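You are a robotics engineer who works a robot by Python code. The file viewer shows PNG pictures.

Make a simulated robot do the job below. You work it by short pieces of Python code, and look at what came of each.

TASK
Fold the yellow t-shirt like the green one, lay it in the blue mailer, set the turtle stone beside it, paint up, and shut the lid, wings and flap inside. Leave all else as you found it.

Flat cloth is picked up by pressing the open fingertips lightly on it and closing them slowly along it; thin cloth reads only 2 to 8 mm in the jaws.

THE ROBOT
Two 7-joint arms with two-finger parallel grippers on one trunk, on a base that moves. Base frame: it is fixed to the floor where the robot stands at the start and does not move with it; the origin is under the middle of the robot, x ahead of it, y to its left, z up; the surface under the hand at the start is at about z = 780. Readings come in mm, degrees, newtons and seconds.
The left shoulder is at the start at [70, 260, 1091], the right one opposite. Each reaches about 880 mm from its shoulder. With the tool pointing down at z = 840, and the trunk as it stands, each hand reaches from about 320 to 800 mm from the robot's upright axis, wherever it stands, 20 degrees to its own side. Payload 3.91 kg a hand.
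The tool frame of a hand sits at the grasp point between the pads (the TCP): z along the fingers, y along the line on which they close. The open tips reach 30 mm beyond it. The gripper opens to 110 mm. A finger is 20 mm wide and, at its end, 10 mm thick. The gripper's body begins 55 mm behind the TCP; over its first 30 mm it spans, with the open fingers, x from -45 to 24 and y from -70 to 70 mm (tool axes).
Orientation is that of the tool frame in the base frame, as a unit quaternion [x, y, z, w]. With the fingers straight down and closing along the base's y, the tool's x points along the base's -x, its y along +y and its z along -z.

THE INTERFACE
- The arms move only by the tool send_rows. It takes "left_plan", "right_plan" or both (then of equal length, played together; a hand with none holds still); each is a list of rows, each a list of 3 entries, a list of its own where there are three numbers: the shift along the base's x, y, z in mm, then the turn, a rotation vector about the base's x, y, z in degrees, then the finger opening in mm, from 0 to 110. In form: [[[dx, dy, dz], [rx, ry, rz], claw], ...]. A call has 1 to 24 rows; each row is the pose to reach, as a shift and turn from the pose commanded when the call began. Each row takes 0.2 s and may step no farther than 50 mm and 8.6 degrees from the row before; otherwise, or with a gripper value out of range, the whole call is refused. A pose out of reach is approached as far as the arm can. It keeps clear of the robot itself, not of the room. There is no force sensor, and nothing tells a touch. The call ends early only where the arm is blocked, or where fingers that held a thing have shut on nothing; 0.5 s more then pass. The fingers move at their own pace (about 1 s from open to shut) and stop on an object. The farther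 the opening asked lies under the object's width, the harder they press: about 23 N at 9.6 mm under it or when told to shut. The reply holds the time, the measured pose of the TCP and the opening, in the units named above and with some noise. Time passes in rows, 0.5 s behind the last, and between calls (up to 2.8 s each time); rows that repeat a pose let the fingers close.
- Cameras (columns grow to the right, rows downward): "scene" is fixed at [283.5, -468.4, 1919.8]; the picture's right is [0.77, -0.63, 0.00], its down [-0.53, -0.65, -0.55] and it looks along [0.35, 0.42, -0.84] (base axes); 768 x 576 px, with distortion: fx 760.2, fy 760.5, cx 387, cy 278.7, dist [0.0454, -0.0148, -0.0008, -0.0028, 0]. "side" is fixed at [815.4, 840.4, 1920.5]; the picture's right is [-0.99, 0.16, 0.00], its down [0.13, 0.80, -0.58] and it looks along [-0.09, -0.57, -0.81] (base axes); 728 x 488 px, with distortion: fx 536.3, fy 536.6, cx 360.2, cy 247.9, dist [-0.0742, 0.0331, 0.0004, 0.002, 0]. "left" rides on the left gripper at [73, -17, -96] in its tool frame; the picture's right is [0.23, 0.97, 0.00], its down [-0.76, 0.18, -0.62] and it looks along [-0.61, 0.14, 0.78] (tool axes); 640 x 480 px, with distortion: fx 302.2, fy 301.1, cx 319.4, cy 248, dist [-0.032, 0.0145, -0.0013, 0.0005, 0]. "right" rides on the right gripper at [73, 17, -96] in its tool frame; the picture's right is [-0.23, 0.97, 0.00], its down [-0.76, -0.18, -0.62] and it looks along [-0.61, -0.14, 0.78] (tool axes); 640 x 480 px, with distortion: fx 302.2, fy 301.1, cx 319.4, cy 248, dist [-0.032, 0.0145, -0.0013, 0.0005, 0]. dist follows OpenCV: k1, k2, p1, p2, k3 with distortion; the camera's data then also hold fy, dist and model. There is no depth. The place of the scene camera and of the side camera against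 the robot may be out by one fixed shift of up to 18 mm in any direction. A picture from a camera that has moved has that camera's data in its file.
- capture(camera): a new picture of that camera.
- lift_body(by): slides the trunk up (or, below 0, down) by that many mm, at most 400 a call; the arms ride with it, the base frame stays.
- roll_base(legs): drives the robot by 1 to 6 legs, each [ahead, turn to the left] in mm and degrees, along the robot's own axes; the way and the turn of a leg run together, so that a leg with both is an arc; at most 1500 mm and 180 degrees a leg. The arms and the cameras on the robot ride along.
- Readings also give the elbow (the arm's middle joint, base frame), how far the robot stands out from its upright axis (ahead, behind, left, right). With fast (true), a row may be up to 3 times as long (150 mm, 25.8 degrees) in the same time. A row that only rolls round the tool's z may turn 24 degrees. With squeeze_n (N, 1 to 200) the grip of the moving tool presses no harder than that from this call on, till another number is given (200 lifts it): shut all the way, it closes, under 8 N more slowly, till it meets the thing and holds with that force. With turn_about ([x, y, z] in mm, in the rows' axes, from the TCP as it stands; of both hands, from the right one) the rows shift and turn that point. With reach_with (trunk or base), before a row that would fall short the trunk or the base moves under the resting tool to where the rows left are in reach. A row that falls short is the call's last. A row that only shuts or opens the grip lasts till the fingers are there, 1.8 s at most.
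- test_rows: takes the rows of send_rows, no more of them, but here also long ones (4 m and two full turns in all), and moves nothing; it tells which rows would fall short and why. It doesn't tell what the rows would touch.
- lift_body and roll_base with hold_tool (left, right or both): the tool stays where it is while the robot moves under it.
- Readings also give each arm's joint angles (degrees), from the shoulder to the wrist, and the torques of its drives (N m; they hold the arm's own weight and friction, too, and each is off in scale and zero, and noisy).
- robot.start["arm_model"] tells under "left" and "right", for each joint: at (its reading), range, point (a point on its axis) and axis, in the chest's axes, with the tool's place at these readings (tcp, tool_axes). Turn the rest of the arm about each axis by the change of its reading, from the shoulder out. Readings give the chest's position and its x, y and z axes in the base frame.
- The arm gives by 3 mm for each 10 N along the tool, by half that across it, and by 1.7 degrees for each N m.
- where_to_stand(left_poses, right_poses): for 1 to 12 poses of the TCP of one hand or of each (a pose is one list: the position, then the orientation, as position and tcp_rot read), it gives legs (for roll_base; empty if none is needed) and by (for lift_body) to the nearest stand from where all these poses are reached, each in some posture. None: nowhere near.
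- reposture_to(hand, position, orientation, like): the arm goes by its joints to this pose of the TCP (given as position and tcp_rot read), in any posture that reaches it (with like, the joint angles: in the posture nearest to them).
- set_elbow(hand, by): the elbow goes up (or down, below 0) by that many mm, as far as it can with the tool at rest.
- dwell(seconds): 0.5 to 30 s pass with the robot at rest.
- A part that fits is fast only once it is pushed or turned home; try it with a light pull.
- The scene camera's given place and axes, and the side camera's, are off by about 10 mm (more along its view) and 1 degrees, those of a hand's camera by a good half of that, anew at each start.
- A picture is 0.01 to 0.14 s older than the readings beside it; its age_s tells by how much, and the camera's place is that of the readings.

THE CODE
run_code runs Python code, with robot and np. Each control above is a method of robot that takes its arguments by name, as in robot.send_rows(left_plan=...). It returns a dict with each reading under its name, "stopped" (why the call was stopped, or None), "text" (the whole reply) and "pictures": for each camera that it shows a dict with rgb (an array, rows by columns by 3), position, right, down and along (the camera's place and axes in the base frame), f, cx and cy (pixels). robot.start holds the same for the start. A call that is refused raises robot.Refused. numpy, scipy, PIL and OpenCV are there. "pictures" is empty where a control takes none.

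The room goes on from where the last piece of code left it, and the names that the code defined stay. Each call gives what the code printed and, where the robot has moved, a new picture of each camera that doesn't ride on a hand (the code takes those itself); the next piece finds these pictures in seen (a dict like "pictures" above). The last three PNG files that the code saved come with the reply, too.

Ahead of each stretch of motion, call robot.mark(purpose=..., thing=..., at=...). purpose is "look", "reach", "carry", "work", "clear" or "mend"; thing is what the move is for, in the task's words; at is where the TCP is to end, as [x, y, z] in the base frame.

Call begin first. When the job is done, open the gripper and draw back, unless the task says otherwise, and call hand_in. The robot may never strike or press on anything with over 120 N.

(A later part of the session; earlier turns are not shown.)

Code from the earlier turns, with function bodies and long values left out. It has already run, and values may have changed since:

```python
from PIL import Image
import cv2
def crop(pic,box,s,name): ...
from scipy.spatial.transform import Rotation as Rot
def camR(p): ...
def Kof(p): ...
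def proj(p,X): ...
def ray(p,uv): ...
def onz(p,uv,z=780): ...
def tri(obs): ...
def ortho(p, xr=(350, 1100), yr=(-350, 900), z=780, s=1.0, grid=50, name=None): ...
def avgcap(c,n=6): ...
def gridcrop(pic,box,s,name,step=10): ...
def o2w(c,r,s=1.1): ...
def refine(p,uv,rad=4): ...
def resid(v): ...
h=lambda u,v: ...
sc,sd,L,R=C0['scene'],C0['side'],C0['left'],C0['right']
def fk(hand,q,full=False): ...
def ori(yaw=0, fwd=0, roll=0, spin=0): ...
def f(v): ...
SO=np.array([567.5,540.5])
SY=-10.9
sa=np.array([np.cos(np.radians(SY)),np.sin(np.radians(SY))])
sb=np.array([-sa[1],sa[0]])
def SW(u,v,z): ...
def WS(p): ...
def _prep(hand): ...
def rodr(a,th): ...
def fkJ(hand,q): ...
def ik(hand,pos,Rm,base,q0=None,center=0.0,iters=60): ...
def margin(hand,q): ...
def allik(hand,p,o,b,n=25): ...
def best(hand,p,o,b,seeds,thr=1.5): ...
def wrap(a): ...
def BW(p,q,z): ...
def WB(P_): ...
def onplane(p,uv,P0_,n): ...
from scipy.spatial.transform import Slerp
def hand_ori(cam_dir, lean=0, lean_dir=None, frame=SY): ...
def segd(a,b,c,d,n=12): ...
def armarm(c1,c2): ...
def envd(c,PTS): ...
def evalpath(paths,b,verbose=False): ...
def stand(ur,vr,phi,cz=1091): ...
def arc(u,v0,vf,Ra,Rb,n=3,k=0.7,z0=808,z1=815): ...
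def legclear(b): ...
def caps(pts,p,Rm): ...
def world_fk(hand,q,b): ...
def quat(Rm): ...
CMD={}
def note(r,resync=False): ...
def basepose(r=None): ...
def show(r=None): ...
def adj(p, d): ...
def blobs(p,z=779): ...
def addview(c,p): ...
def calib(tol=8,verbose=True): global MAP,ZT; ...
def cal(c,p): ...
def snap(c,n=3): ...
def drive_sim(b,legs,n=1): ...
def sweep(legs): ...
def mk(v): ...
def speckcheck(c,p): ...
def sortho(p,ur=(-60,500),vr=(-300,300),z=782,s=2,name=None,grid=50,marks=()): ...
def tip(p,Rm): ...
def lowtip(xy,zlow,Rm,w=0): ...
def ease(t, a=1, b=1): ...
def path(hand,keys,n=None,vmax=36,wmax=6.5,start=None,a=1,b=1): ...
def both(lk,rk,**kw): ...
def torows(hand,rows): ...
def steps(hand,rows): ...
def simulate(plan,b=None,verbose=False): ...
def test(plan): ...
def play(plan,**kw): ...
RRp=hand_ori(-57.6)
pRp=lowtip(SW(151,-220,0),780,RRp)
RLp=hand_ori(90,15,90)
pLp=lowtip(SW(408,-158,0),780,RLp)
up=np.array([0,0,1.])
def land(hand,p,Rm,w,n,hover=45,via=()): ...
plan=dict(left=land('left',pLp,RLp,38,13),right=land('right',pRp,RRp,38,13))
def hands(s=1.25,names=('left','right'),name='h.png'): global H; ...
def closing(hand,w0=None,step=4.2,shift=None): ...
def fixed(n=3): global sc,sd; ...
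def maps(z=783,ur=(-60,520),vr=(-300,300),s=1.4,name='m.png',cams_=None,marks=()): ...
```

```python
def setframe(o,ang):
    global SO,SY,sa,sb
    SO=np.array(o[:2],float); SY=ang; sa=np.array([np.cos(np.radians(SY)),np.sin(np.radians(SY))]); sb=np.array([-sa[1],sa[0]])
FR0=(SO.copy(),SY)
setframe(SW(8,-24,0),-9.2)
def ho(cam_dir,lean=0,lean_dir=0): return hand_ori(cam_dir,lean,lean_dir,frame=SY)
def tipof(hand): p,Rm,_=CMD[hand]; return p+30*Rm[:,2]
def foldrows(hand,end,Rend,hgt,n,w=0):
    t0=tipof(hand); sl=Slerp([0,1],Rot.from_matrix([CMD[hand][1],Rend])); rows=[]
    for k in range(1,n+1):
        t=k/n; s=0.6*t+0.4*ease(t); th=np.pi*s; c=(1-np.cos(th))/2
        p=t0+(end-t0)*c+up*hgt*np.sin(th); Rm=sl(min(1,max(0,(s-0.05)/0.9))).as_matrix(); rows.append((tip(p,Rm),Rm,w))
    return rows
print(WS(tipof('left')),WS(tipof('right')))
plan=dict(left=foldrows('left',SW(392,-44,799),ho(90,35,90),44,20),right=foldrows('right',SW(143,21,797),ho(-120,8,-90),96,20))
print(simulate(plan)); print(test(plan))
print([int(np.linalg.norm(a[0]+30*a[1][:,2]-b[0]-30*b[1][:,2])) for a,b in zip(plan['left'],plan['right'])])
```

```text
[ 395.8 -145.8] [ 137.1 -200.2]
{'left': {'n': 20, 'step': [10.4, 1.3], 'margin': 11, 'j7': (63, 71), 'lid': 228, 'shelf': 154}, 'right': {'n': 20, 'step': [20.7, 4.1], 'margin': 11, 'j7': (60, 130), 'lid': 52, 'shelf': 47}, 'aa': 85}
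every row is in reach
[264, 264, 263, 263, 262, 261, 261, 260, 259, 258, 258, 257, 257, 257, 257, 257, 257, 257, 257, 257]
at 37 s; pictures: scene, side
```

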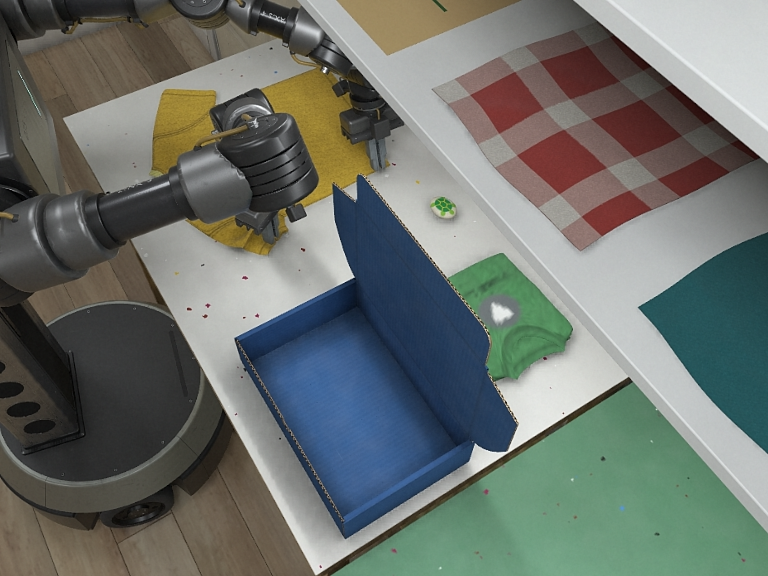

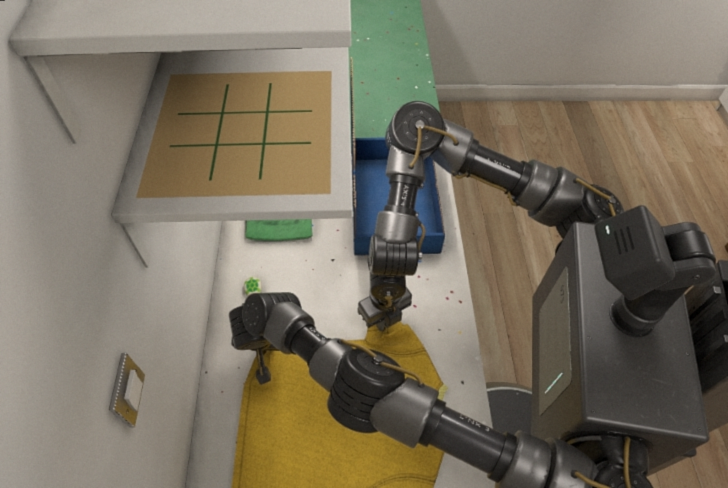

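```python
plan=dict(left=foldrows('left',SW(386,-44,799),ho(90,35,90),44,20),right=foldrows('right',SW(142,21,797),ho(-120,8,-90),96,20))
robot.mark(purpose='work',thing='yellow t-shirt',at=plan['right'][-1][0].tolist())
play(plan); hands(); maps()
```

```text
t 41.6 stopped None base [ 298.   548.4  -19.6 1092.4]
left [947.9 427.1 823.1] dev [ 0.3 -0.2 -0.5] [ 0.1  0.  -0.1] w 3.1 q [  94.   23. -112.   74.  -38.   24.   72.] elb [830.0, 766.0, 1109.0] tq [26.35, -0.74, 8.29, -0.87, 0.87, 0.07, -0.23]
right [714.2 509.  826.5] dev [ 0.5 -0.3 -0.2] [0.  0.1 0. ] w 4.4 q [ 104.  -11. -108.   98.  -60.   10.  130.] elb [648.0, 258.0, 1171.0] tq [23.39, 3.63, 9.26, -1.63, 0.33, -0.15, 0.01]
at 42 s; pictures: scene, side, h.png, m.png
```

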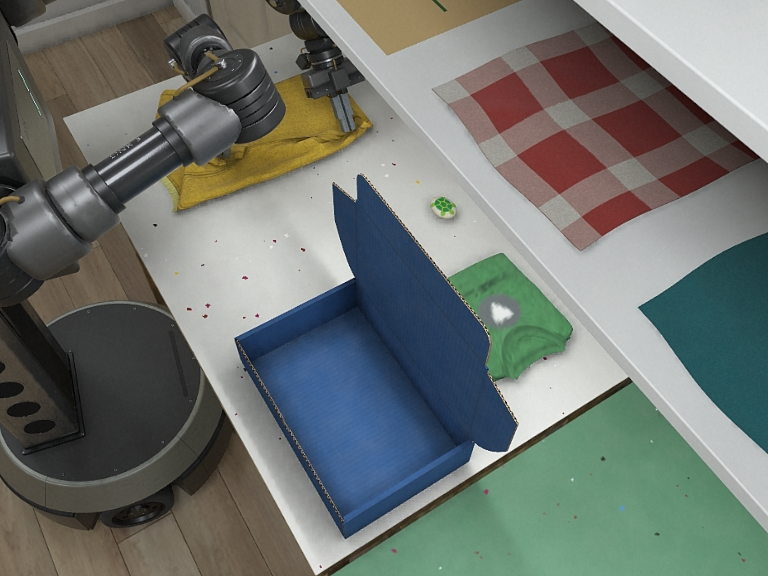

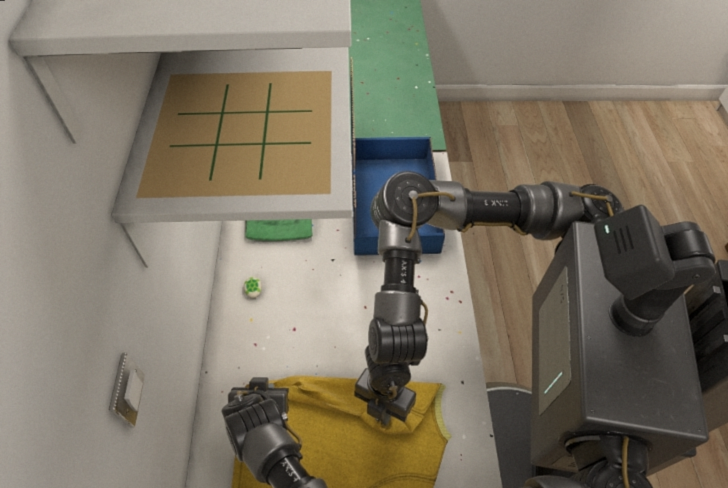

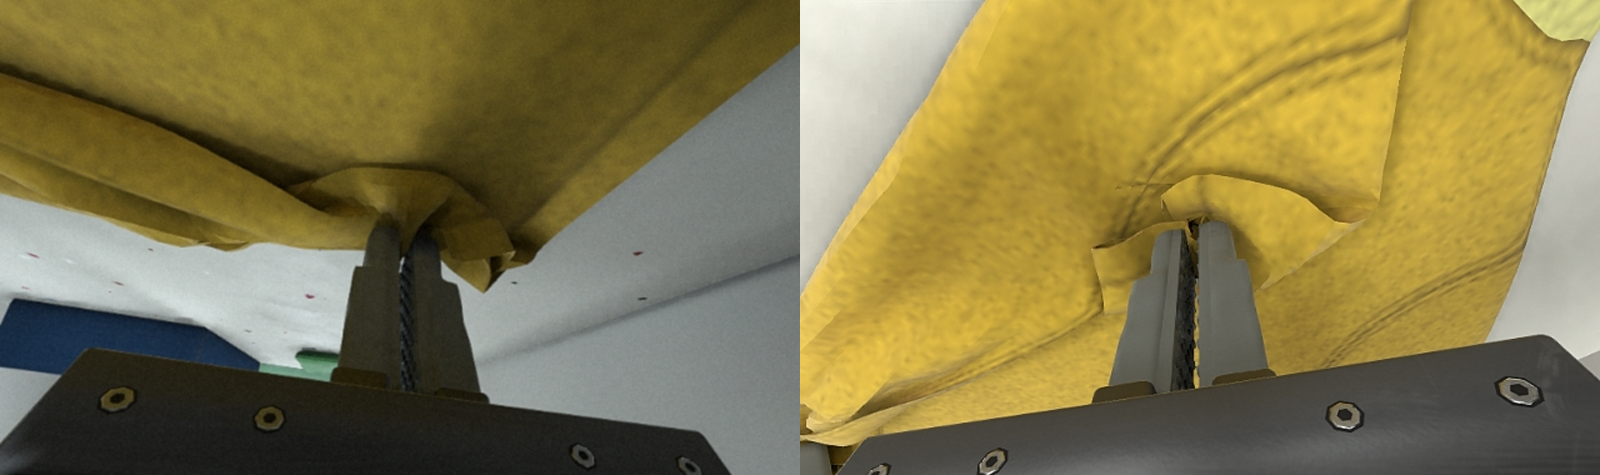

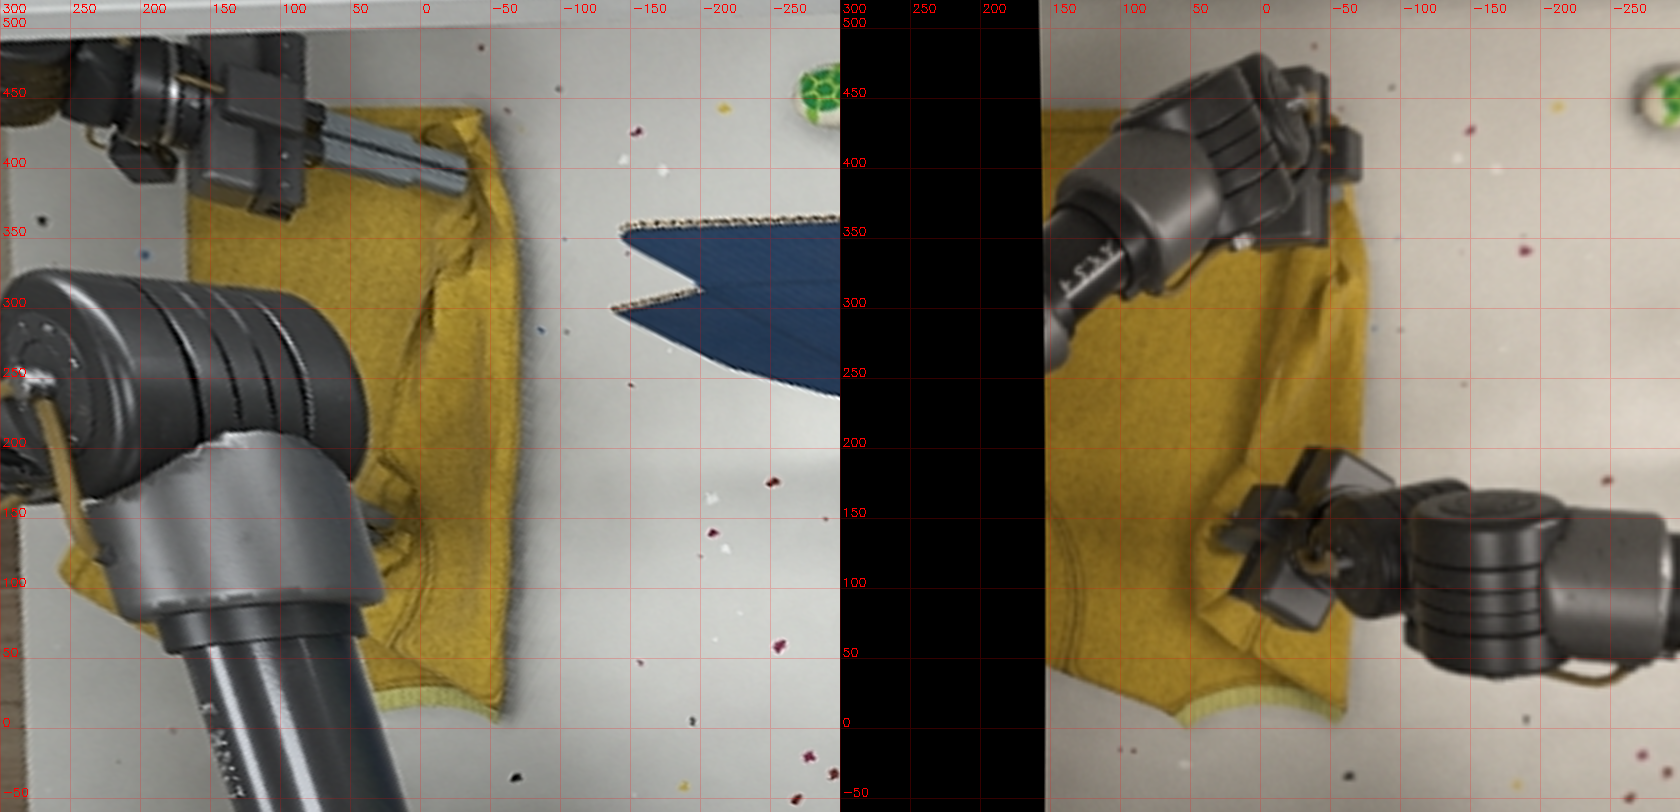

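```python
gridcrop(sc,(150,70,390,225),6,'a.png',step=20)
gridcrop(sd,(220,360,460,488),6,'b.png',step=20)
Image.fromarray(np.vstack([cv2.resize(H[c]['rgb'][60:320],None,fx=2.2,fy=2.2,interpolation=cv2.INTER_CUBIC) for c in ('left','right')])).save('c.png')
```

```text
at 42 s; pictures: a.png, b.png, c.png
```

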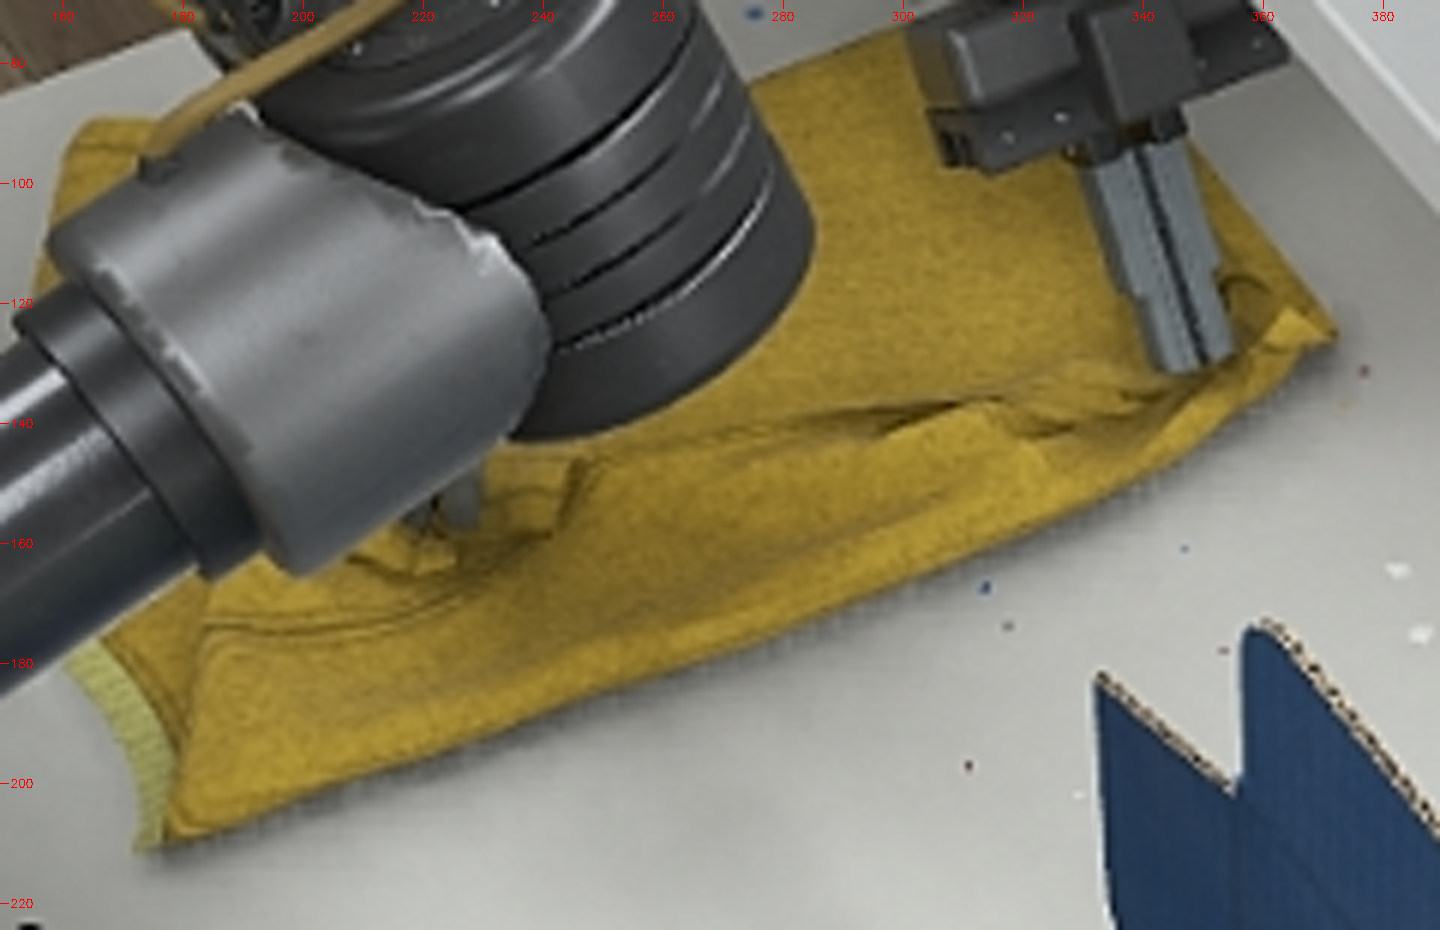

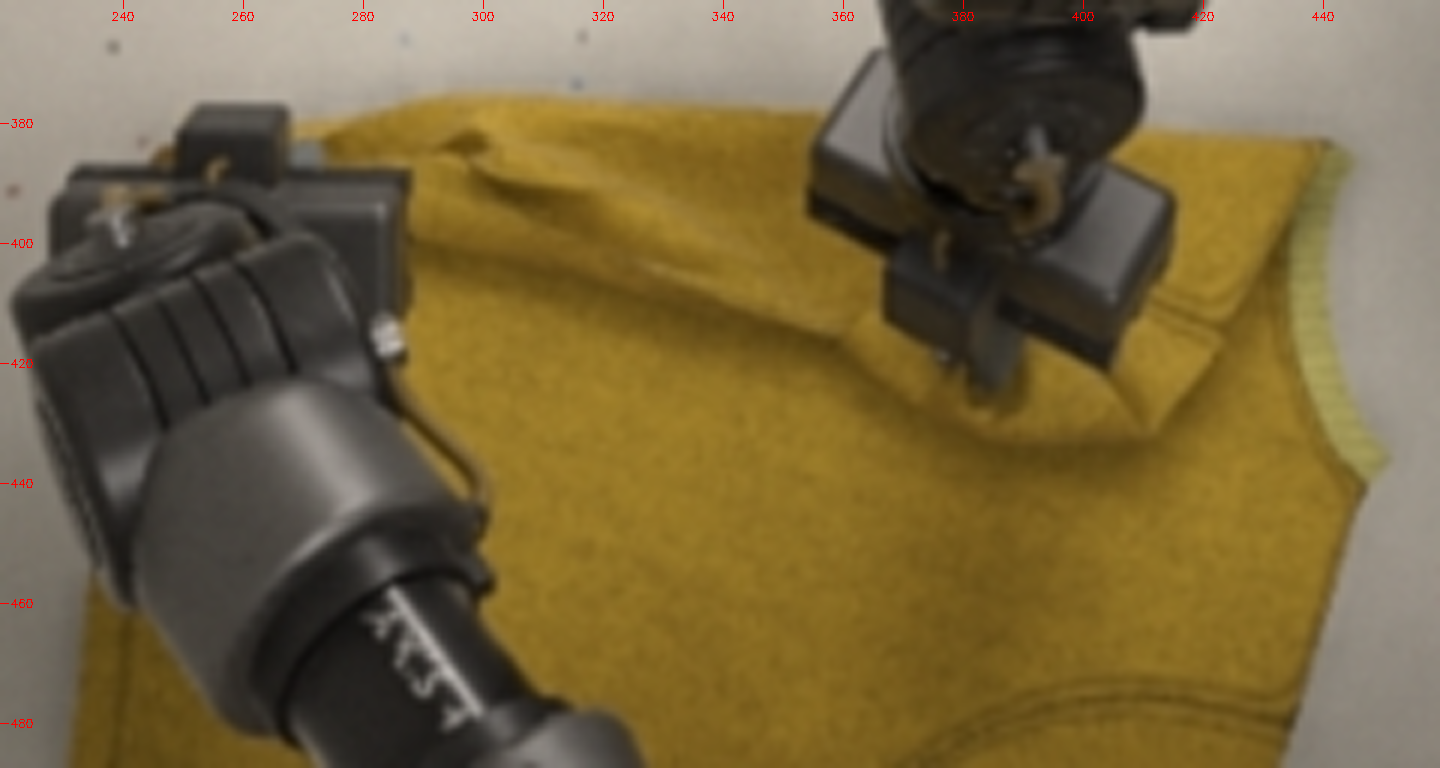

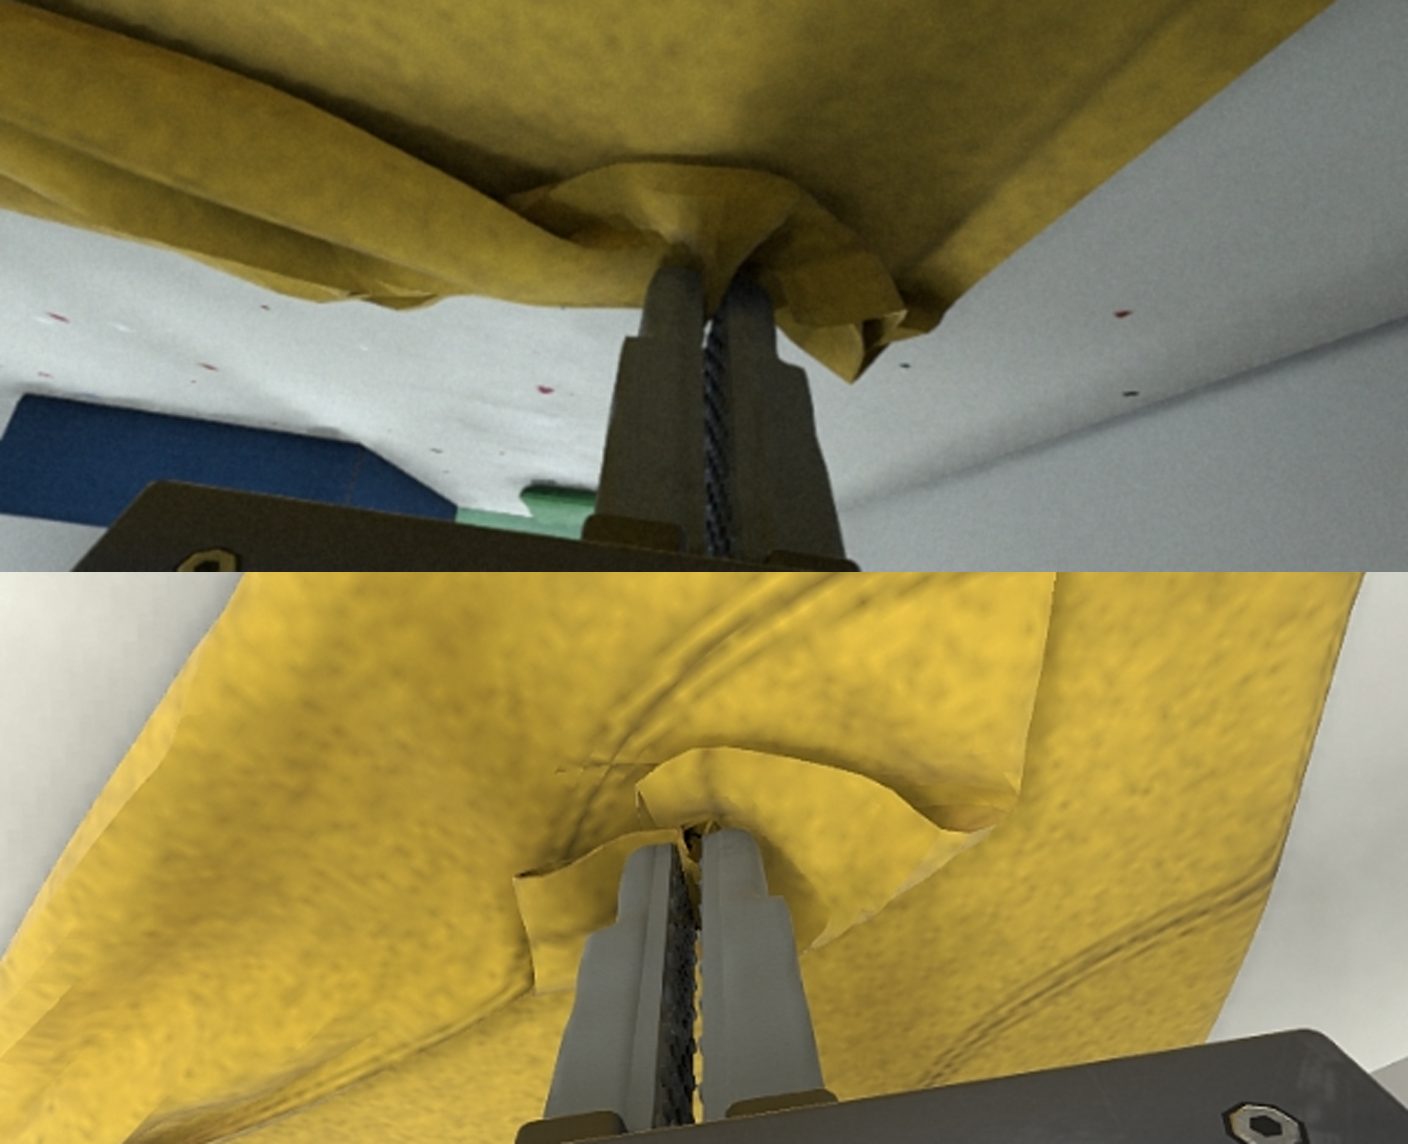

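```python
def tp(u,v,z,Rm): return tip(SW(u,v,z),Rm)
RL1=ho(90,42,90); RR1=ho(-100,0,90)
planA=both([(tp(388,-70,828,ho(90,38,90)),ho(90,38,90),0),(tp(390,-106,826,RL1),RL1,0)],[(tp(141,-20,855,ho(-112,4,-90)),ho(-112,4,-90),0),(tp(140,-85,880,RR1),RR1,0)],n=11)
print(simulate(planA))
b=basepose()
def pose_check(lp,rp,b,verbose=True):
    return evalpath({'left':[lp[:2]],'right':[rp[:2]]},b,verbose)
for hd in (-19.6,-8,0,6):
    print(hd,pose_check(planA['left'][-1],planA['right'][-1],[b[0],b[1],hd,b[3]]))
RL2=ho(90,52,90); RR2=ho(-112,48,80)
for hd in (0,4,8,12):
    print(hd,pose_check((tp(386,-84,815,RL2),RL2),(tp(142,-8,818,RR2),RR2),[b[0],b[1],hd,b[3]]))
```

```text
{'left': {'n': 11, 'step': [7.8, 0.9], 'margin': 37, 'j7': (67, 71), 'lid': 296, 'shelf': 249}, 'right': {'n': 11, 'step': [14.7, 2.8], 'margin': 11, 'j7': (111, 129), 'lid': 109, 'shelf': 46}, 'aa': 80}
left [942. 368. 848.] [ 85.  19. -88.  66. -52.  17.  61.] 0.0 [ 828.  738. 1060.]
right [695. 409. 910.] [ 119.   -1. -109.  110.  -62.   21.  111.] 0.0 [ 606.  202. 1265.]
-19.6 {'left': [32], 'left_env': (296, 249), 'right': [22], 'right_env': (124, 50), 'aa': [105]}
left [942. 368. 848.] [ 88.  -4. -96.  39. -52.  32.  53.] 0.1 [ 766.  686. 1075.]
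right [695. 409. 910.] [ 120.   11. -111.  122.  -62.   17.  121.] 0.0 [ 655.  191. 1269.]
-8 {'left': [19], 'left_env': (296, 237), 'right': [22], 'right_env': (100, 2), 'aa': [105]}
left [942. 368. 848.] [  90.  -20. -128.   27.  -19.   55.   81.] 0.1 [ 716.  658. 1075.]
right [695. 409. 910.] [ 121.   19. -112.  130.  -63.   15.  128.] 0.0 [ 689.  189. 1269.]
0 {'left': [3], 'left_env': (296, 257), 'right': [14], 'right_env': (92, -27), 'aa': [105]}
left [942. 368. 848.] [  91.  -22. -125.   32.  -16.   50.   82.] 26.7 [ 697.  686. 1079.]
right [695. 409. 910.] [ 122.   26. -114.  137.  -63.   14.  133.] 0.1 [ 713.  190. 1270.]
6 {'left': [-27], 'left_env': (296, 273), 'right': [7], 'right_env': (92, -44), 'aa': [105]}
left [942. 394. 833.] [  85.  -12. -108.   31.  -32.   49.   61.] 0.1 [ 730.  702. 1051.]
right [717. 506. 838.] [ 109.  -22. -128.   87.  -83.   42.  122.] 37.8 [ 696.  452. 1188.]
0 {'left': [11], 'left_env': (329, 305), 'right': [-38], 'right_env': (252, 67), 'aa': [-70]}
left [942. 394. 833.] [  83.  -20. -127.   20.   -6.   60.   83.] 0.2 [ 701.  682. 1034.]
right [717. 506. 838.] [ 109.  -22. -132.   87.  -83.   45.  123.] 21.6 [ 703.  479. 1186.]
4 {'left': [3], 'left_env': (329, 326), 'right': [-22], 'right_env': (259, 82), 'aa': [-105]}
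left [942. 394. 833.] [  84.  -22. -126.   25.   -6.   56.   84.] 16.5 [ 689.  699. 1041.]
right [717. 506. 838.] [ 109.  -22. -136.   88.  -83.   48.  123.] 5.2 [ 709.  507. 1183.]
8 {'left': [-16], 'left_env': (329, 331), 'right': [-5], 'right_env': (264, 102), 'aa': [-94]}
left [942. 394. 833.] [  85.  -22. -119.   32.  -13.   51.   76.] 39.1 [ 678.  724. 1048.]
right [717. 506. 838.] [ 111.  -20. -140.   93.  -75.   51.  130.] 0.2 [ 716.  522. 1198.]
12 {'left': [-39], 'left_env': (329, 333), 'right': [3], 'right_env': (265, 103), 'aa': [-83]}
at 42 s; pictures: none, as the robot has not moved
```

```python
RL2=ho(90,50,90); RR2=ho(-118,3,90)
lk=[(tp(388,-72,828,ho(90,38,90)),ho(90,38,90),0),(tp(390,-108,826,RL1),RL1,0)]
rk=[(tp(141,-22,856,ho(-114,4,-90)),ho(-114,4,-90),0),(tp(140,-88,876,ho(-105)),ho(-105),0)]
pa=both(lk,rk,n=11)
l2=path('left',[(tp(388,-97,822,ho(90,47,90)),ho(90,47,90),0),(tp(386,-86,812,RL2),RL2,0)],11,start=pa['left'][-1])
r2=path('right',[(tp(141,-50,850,ho(-112)),ho(-112),0),(tp(142,-25,801,RR2),RR2,0)],11,start=pa['right'][-1])
plan=dict(left=pa['left']+l2,right=pa['right']+r2)
print(simulate(plan))
robot.mark(purpose='mend',thing='yellow t-shirt',at=plan['right'][-1][0].tolist())
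play(plan); hands(); maps(); gridcrop(sc,(150,70,390,235),6,'a.png',step=20);
```

```text
{'left': {'n': 22, 'step': [7.9, 0.9], 'margin': 37, 'j7': (61, 71), 'lid': 294, 'shelf': 248}, 'right': {'n': 22, 'step': [14.7, 2.3], 'margin': 8, 'j7': (115, 129), 'lid': 109, 'shelf': 46}, 'aa': 80}
t 46.5 stopped None base [ 298.1  548.6  -19.6 1095.2]
left [942.2 390.6 831.1] dev [ 0.4 -0.9 -0.2] [ 0.2 -0.1  0. ] w 3.1 q [  87.   26. -105.   74.  -28.   24.   71.] elb [830.0, 780.0, 1071.0] tq [26.09, 0.28, 9.29, 0.22, 1.27, 0.12, -0.25]
right [707.9 469.4 830.5] dev [ 0.7 -0.2 -0.5] [ 0.3 -0.   0.1] w 4.4 q [ 107.  -14. -111.   98.  -66.   14.  128.] elb [644.0, 272.0, 1190.0] tq [23.41, 4.25, 8.89, -2.04, -0.11, -0.02, 0.15]
at 47 s; pictures: scene, side, h.png, m.png, a.png
```

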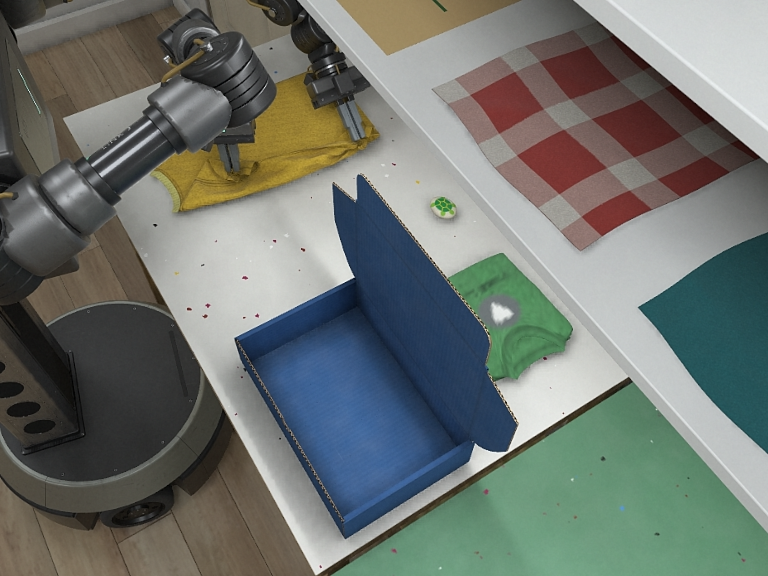

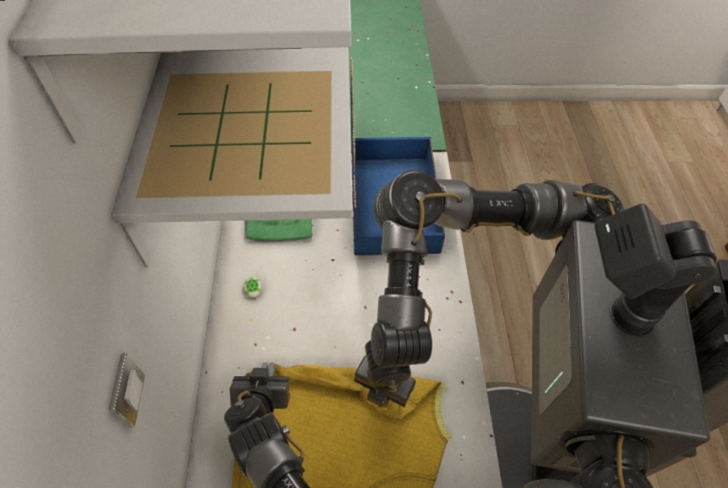

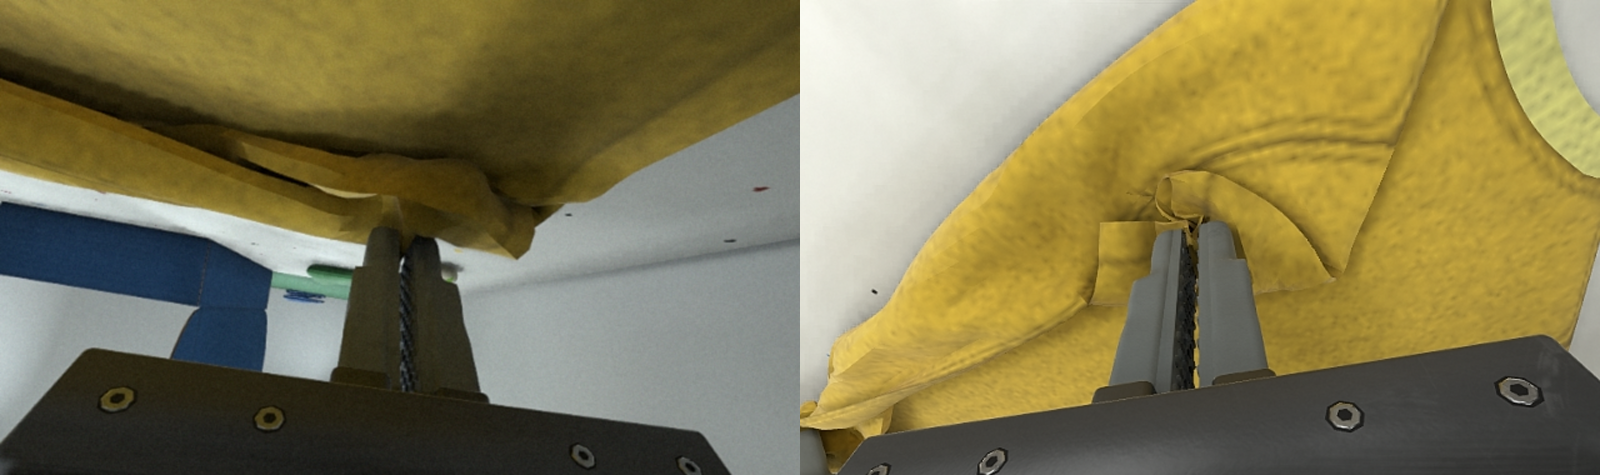

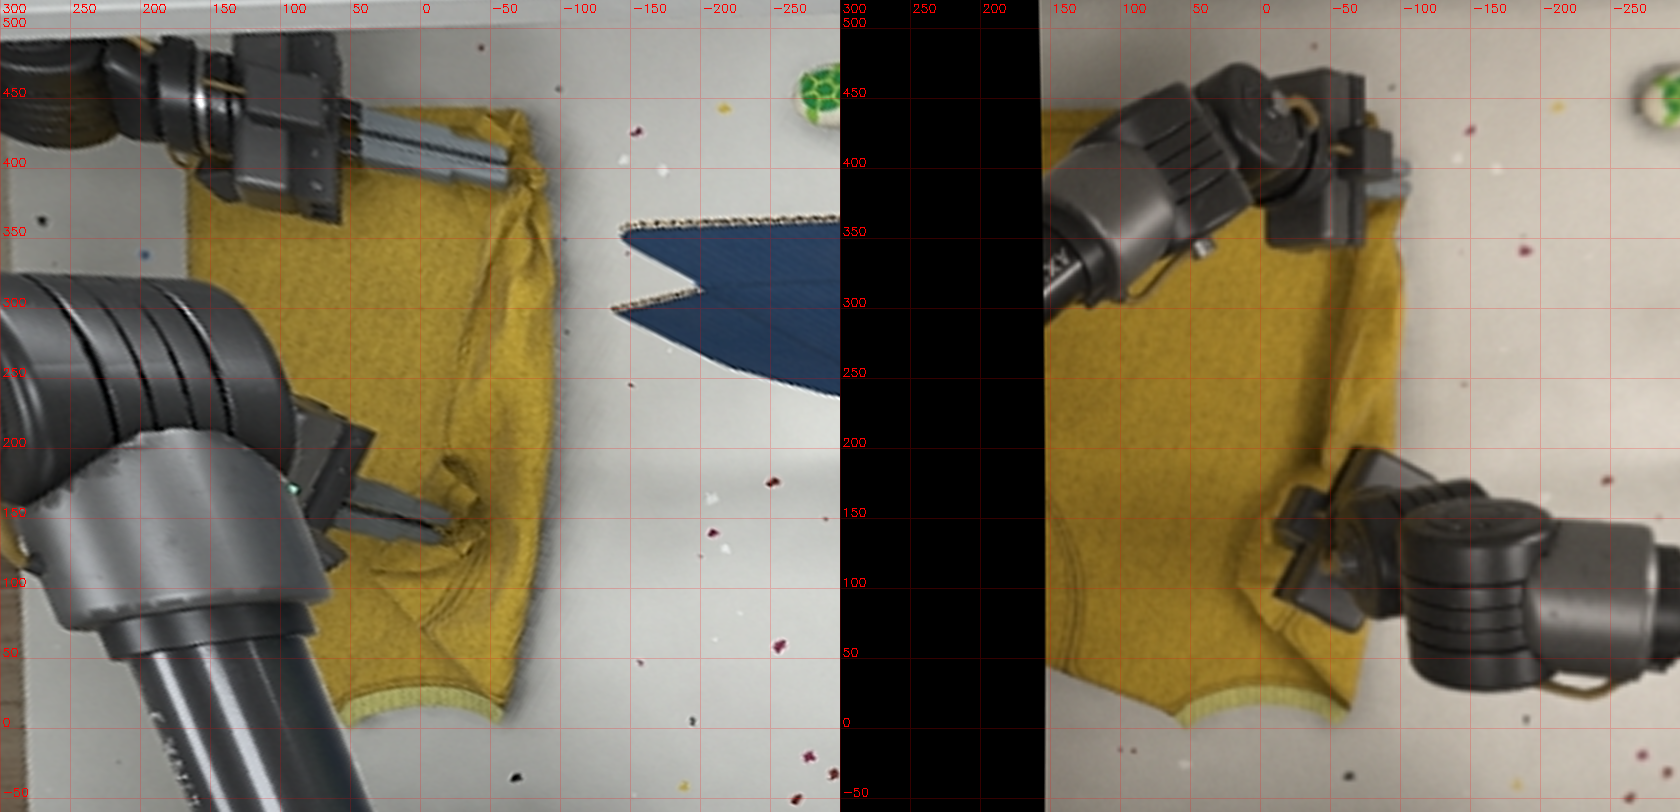

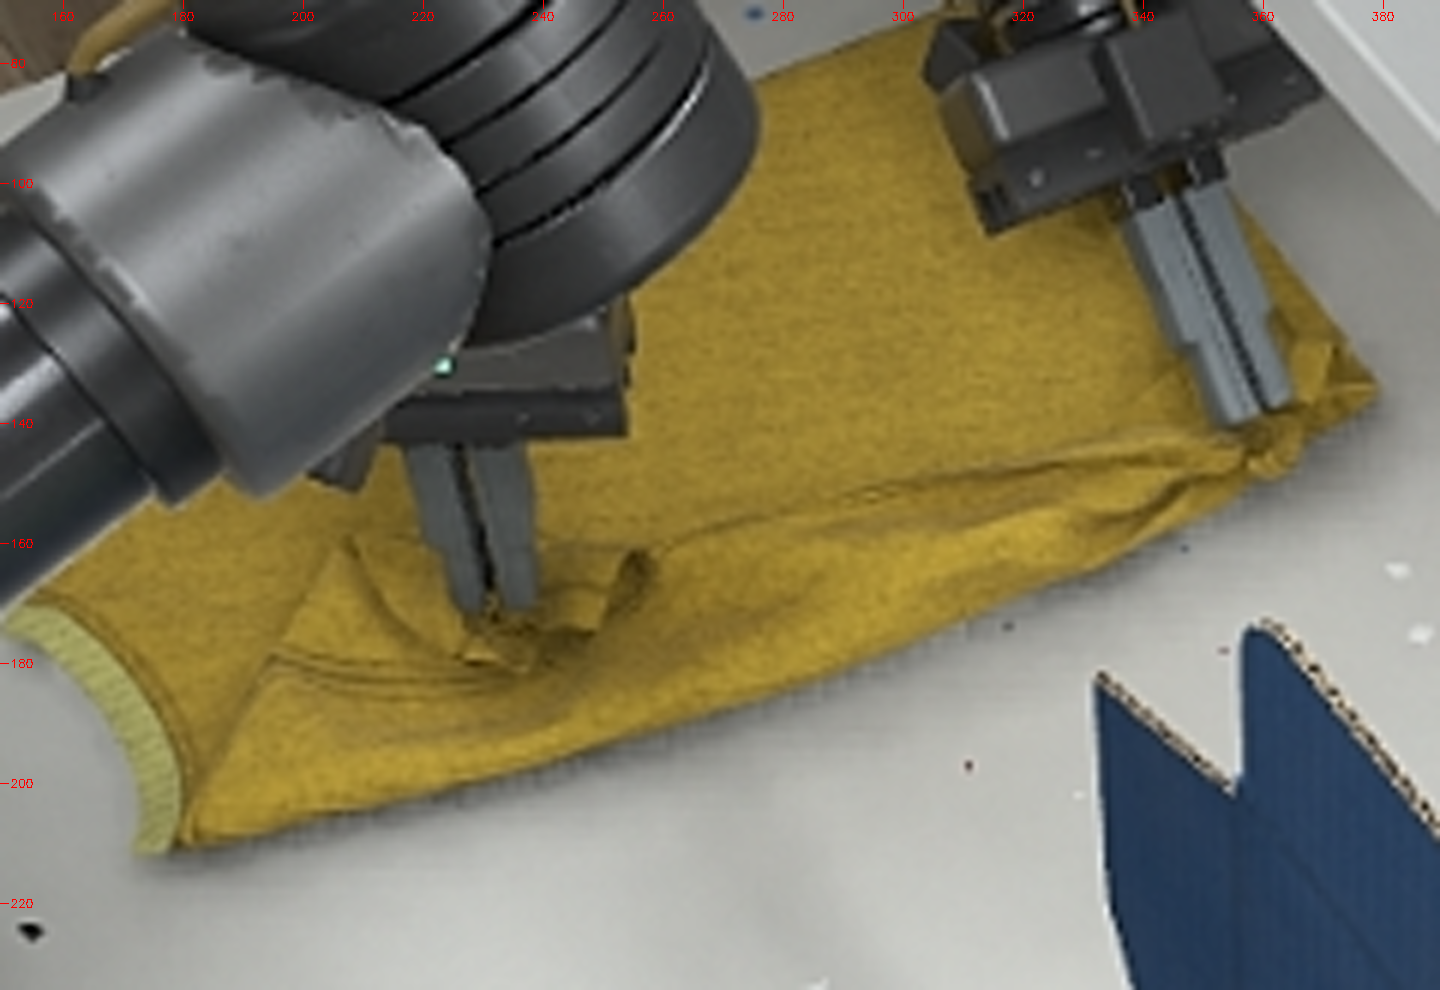

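```python
rows=[(tp(386,-80,812,RL2),RL2,0),(tp(386,-73,812,RL2),RL2,0),(tp(386,-69,812,RL2),RL2,10),(tp(386,-66,813,RL2),RL2,22),(tp(386,-62,815,RL2),RL2,30)]
rows+=path('left',[(tp(386,-25,835,RL2),RL2,34),(tp(380,30,885,ho(90,35,90)),ho(90,35,90),38)],8,start=rows[-1],a=0.5)
plan=dict(left=rows); print(simulate(plan))
robot.mark(purpose='clear',thing='yellow t-shirt',at=rows[-1][0].tolist())
play(plan); hands(); maps(); gridcrop(sc,(150,70,390,235),6,'a.png',step=20);
```

```text
{'left': {'n': 13, 'step': [16.9, 3.4], 'margin': 30, 'j7': (65, 69), 'lid': 332, 'shelf': 275}, 'aa': 82}
t 49.7 stopped None base [ 298.4  548.5  -19.6 1091. ]
left [954.1 501.7 909.3] dev [ 0.6  0.4 -0.3] [-0.2 -0.1  0.1] w 37.1 q [ 105.   34. -111.   84.  -44.   29.   72.] elb [817.0, 840.0, 1164.0] tq [23.8, -2.02, 8.98, -1.8, 1.04, 0.24, -0.32]
right [708.2 469.2 831. ] dev [ 1.  -0.4  0. ] [ 0.3 -0.   0.1] w 4.4 q [ 108.  -13. -110.   98.  -66.   14.  128.] elb [643.0, 272.0, 1190.0] tq [22.42, 3.65, 8.25, -2.64, -0.09, 0.07, 0.11]
at 50 s; pictures: scene, side, h.png, m.png, a.png
```

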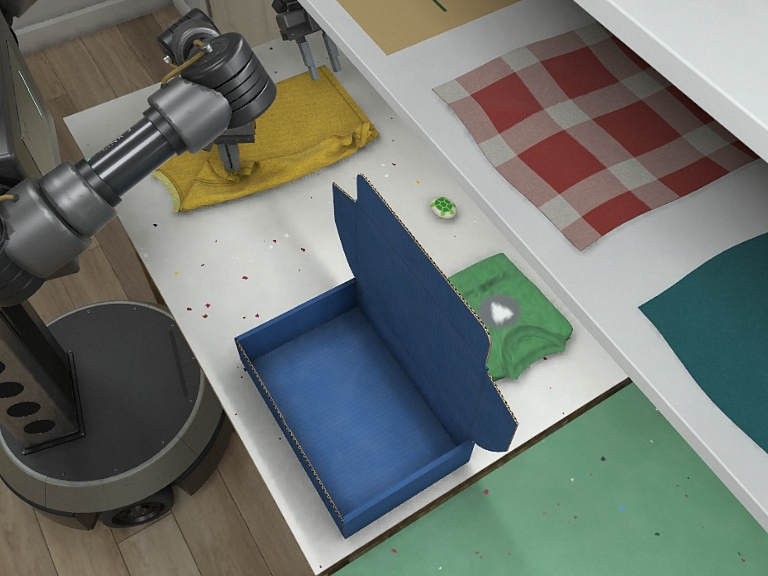

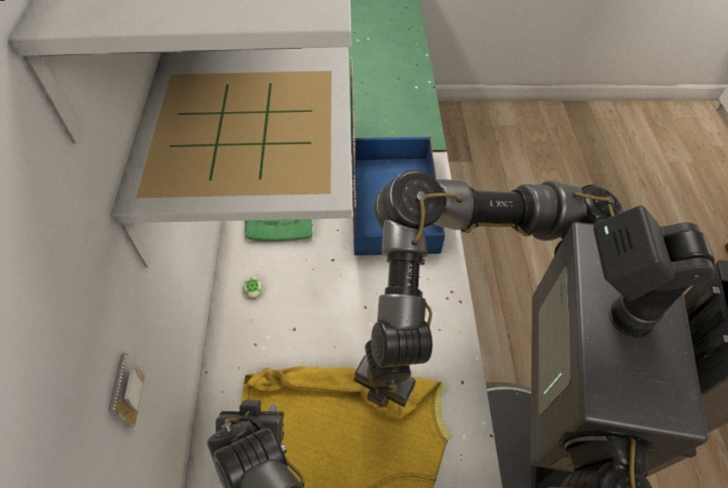

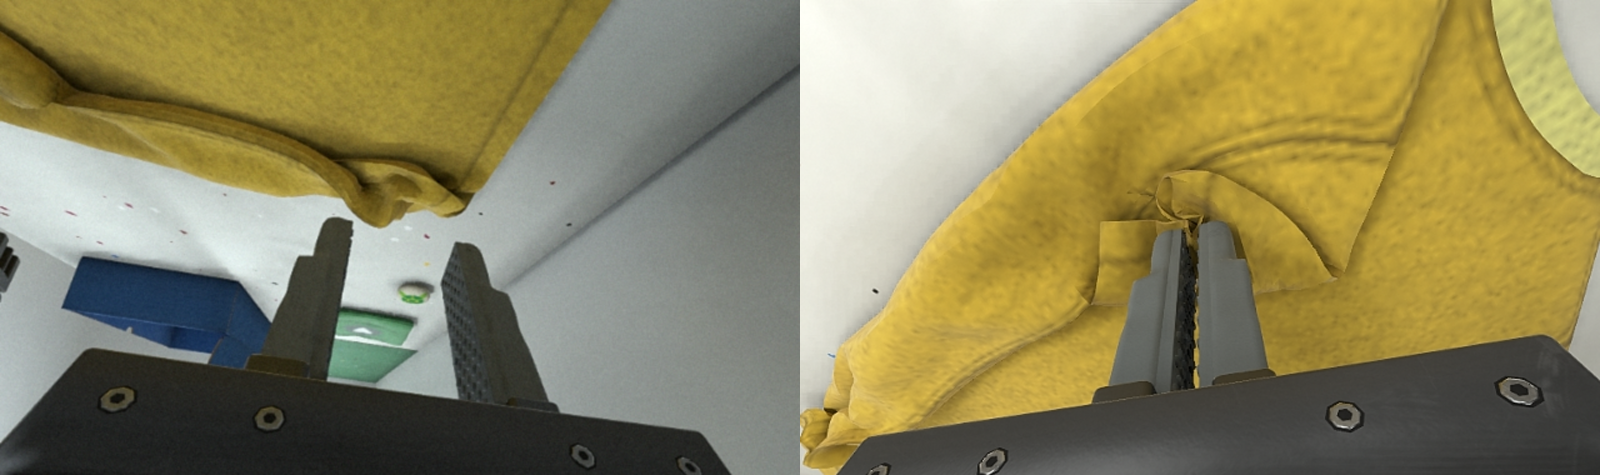

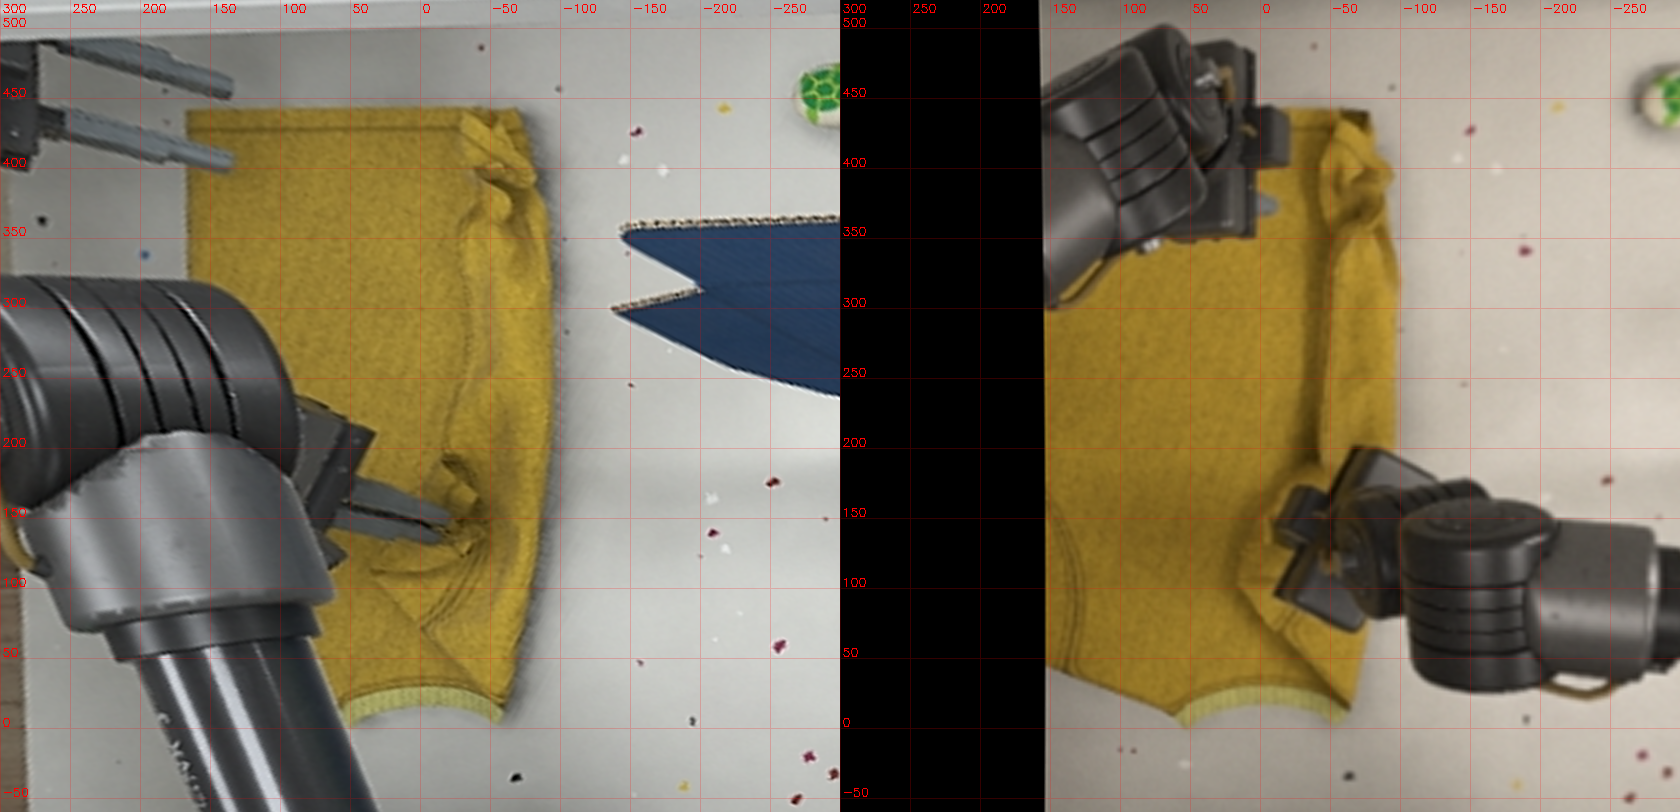

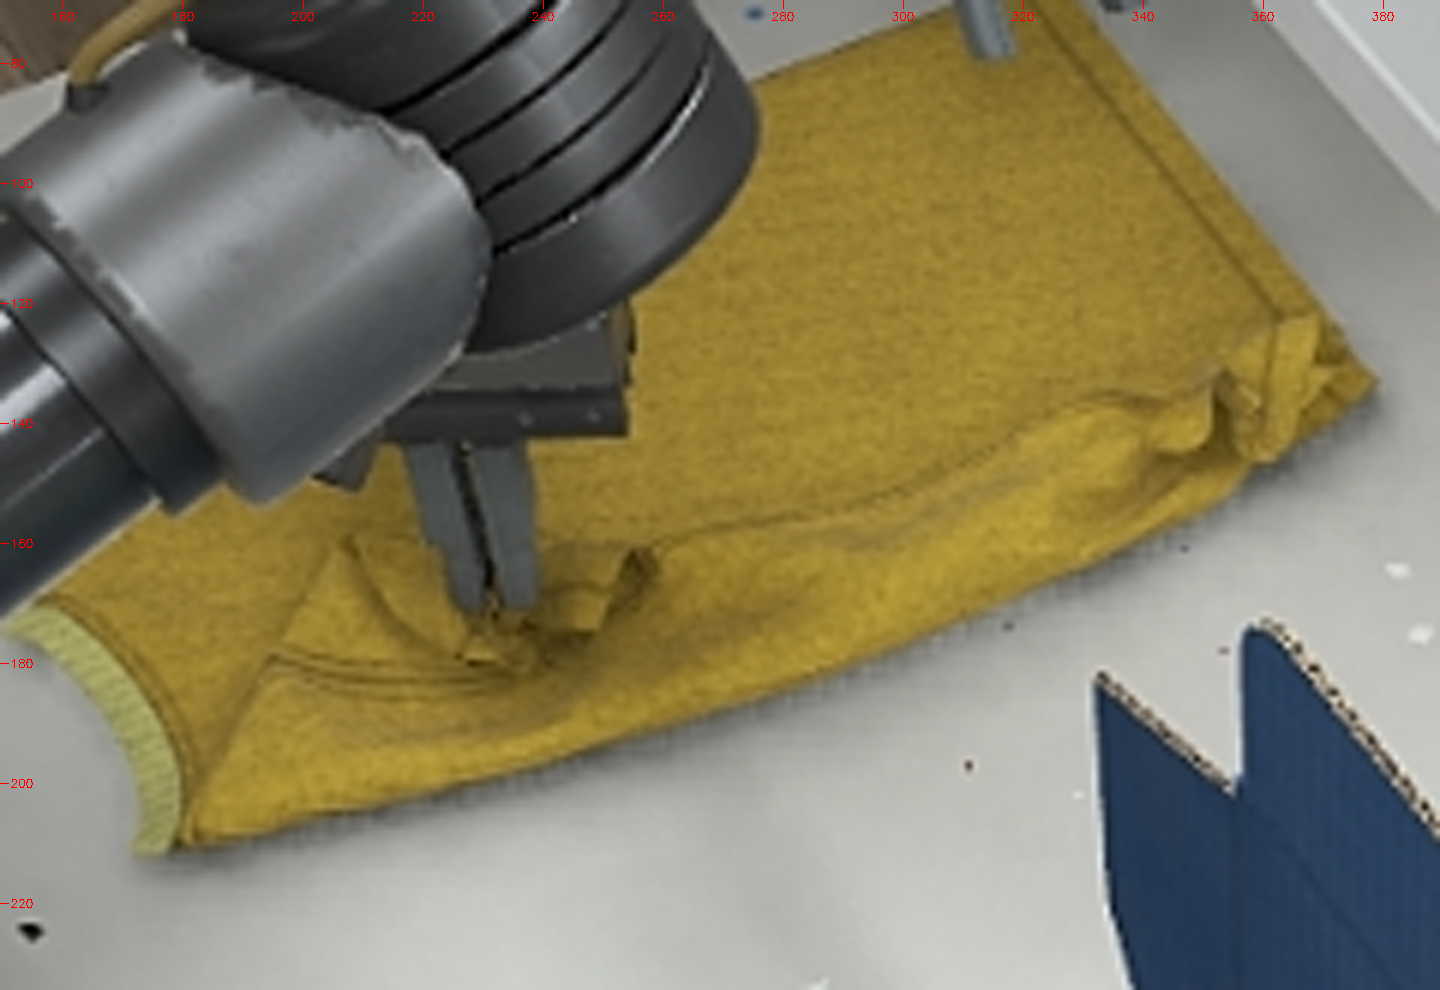

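```python
Lp=snap('left',8); fixed(8)
gridcrop(Lp,(200,90,400,210),7,'a.png',step=10)
gridcrop(sc,(320,105,390,165),16,'b.png',step=10)
gridcrop(sd,(235,355,315,410),14,'c.png',step=10);
```

```text
at 50 s; pictures: a.png, b.png, c.png
```

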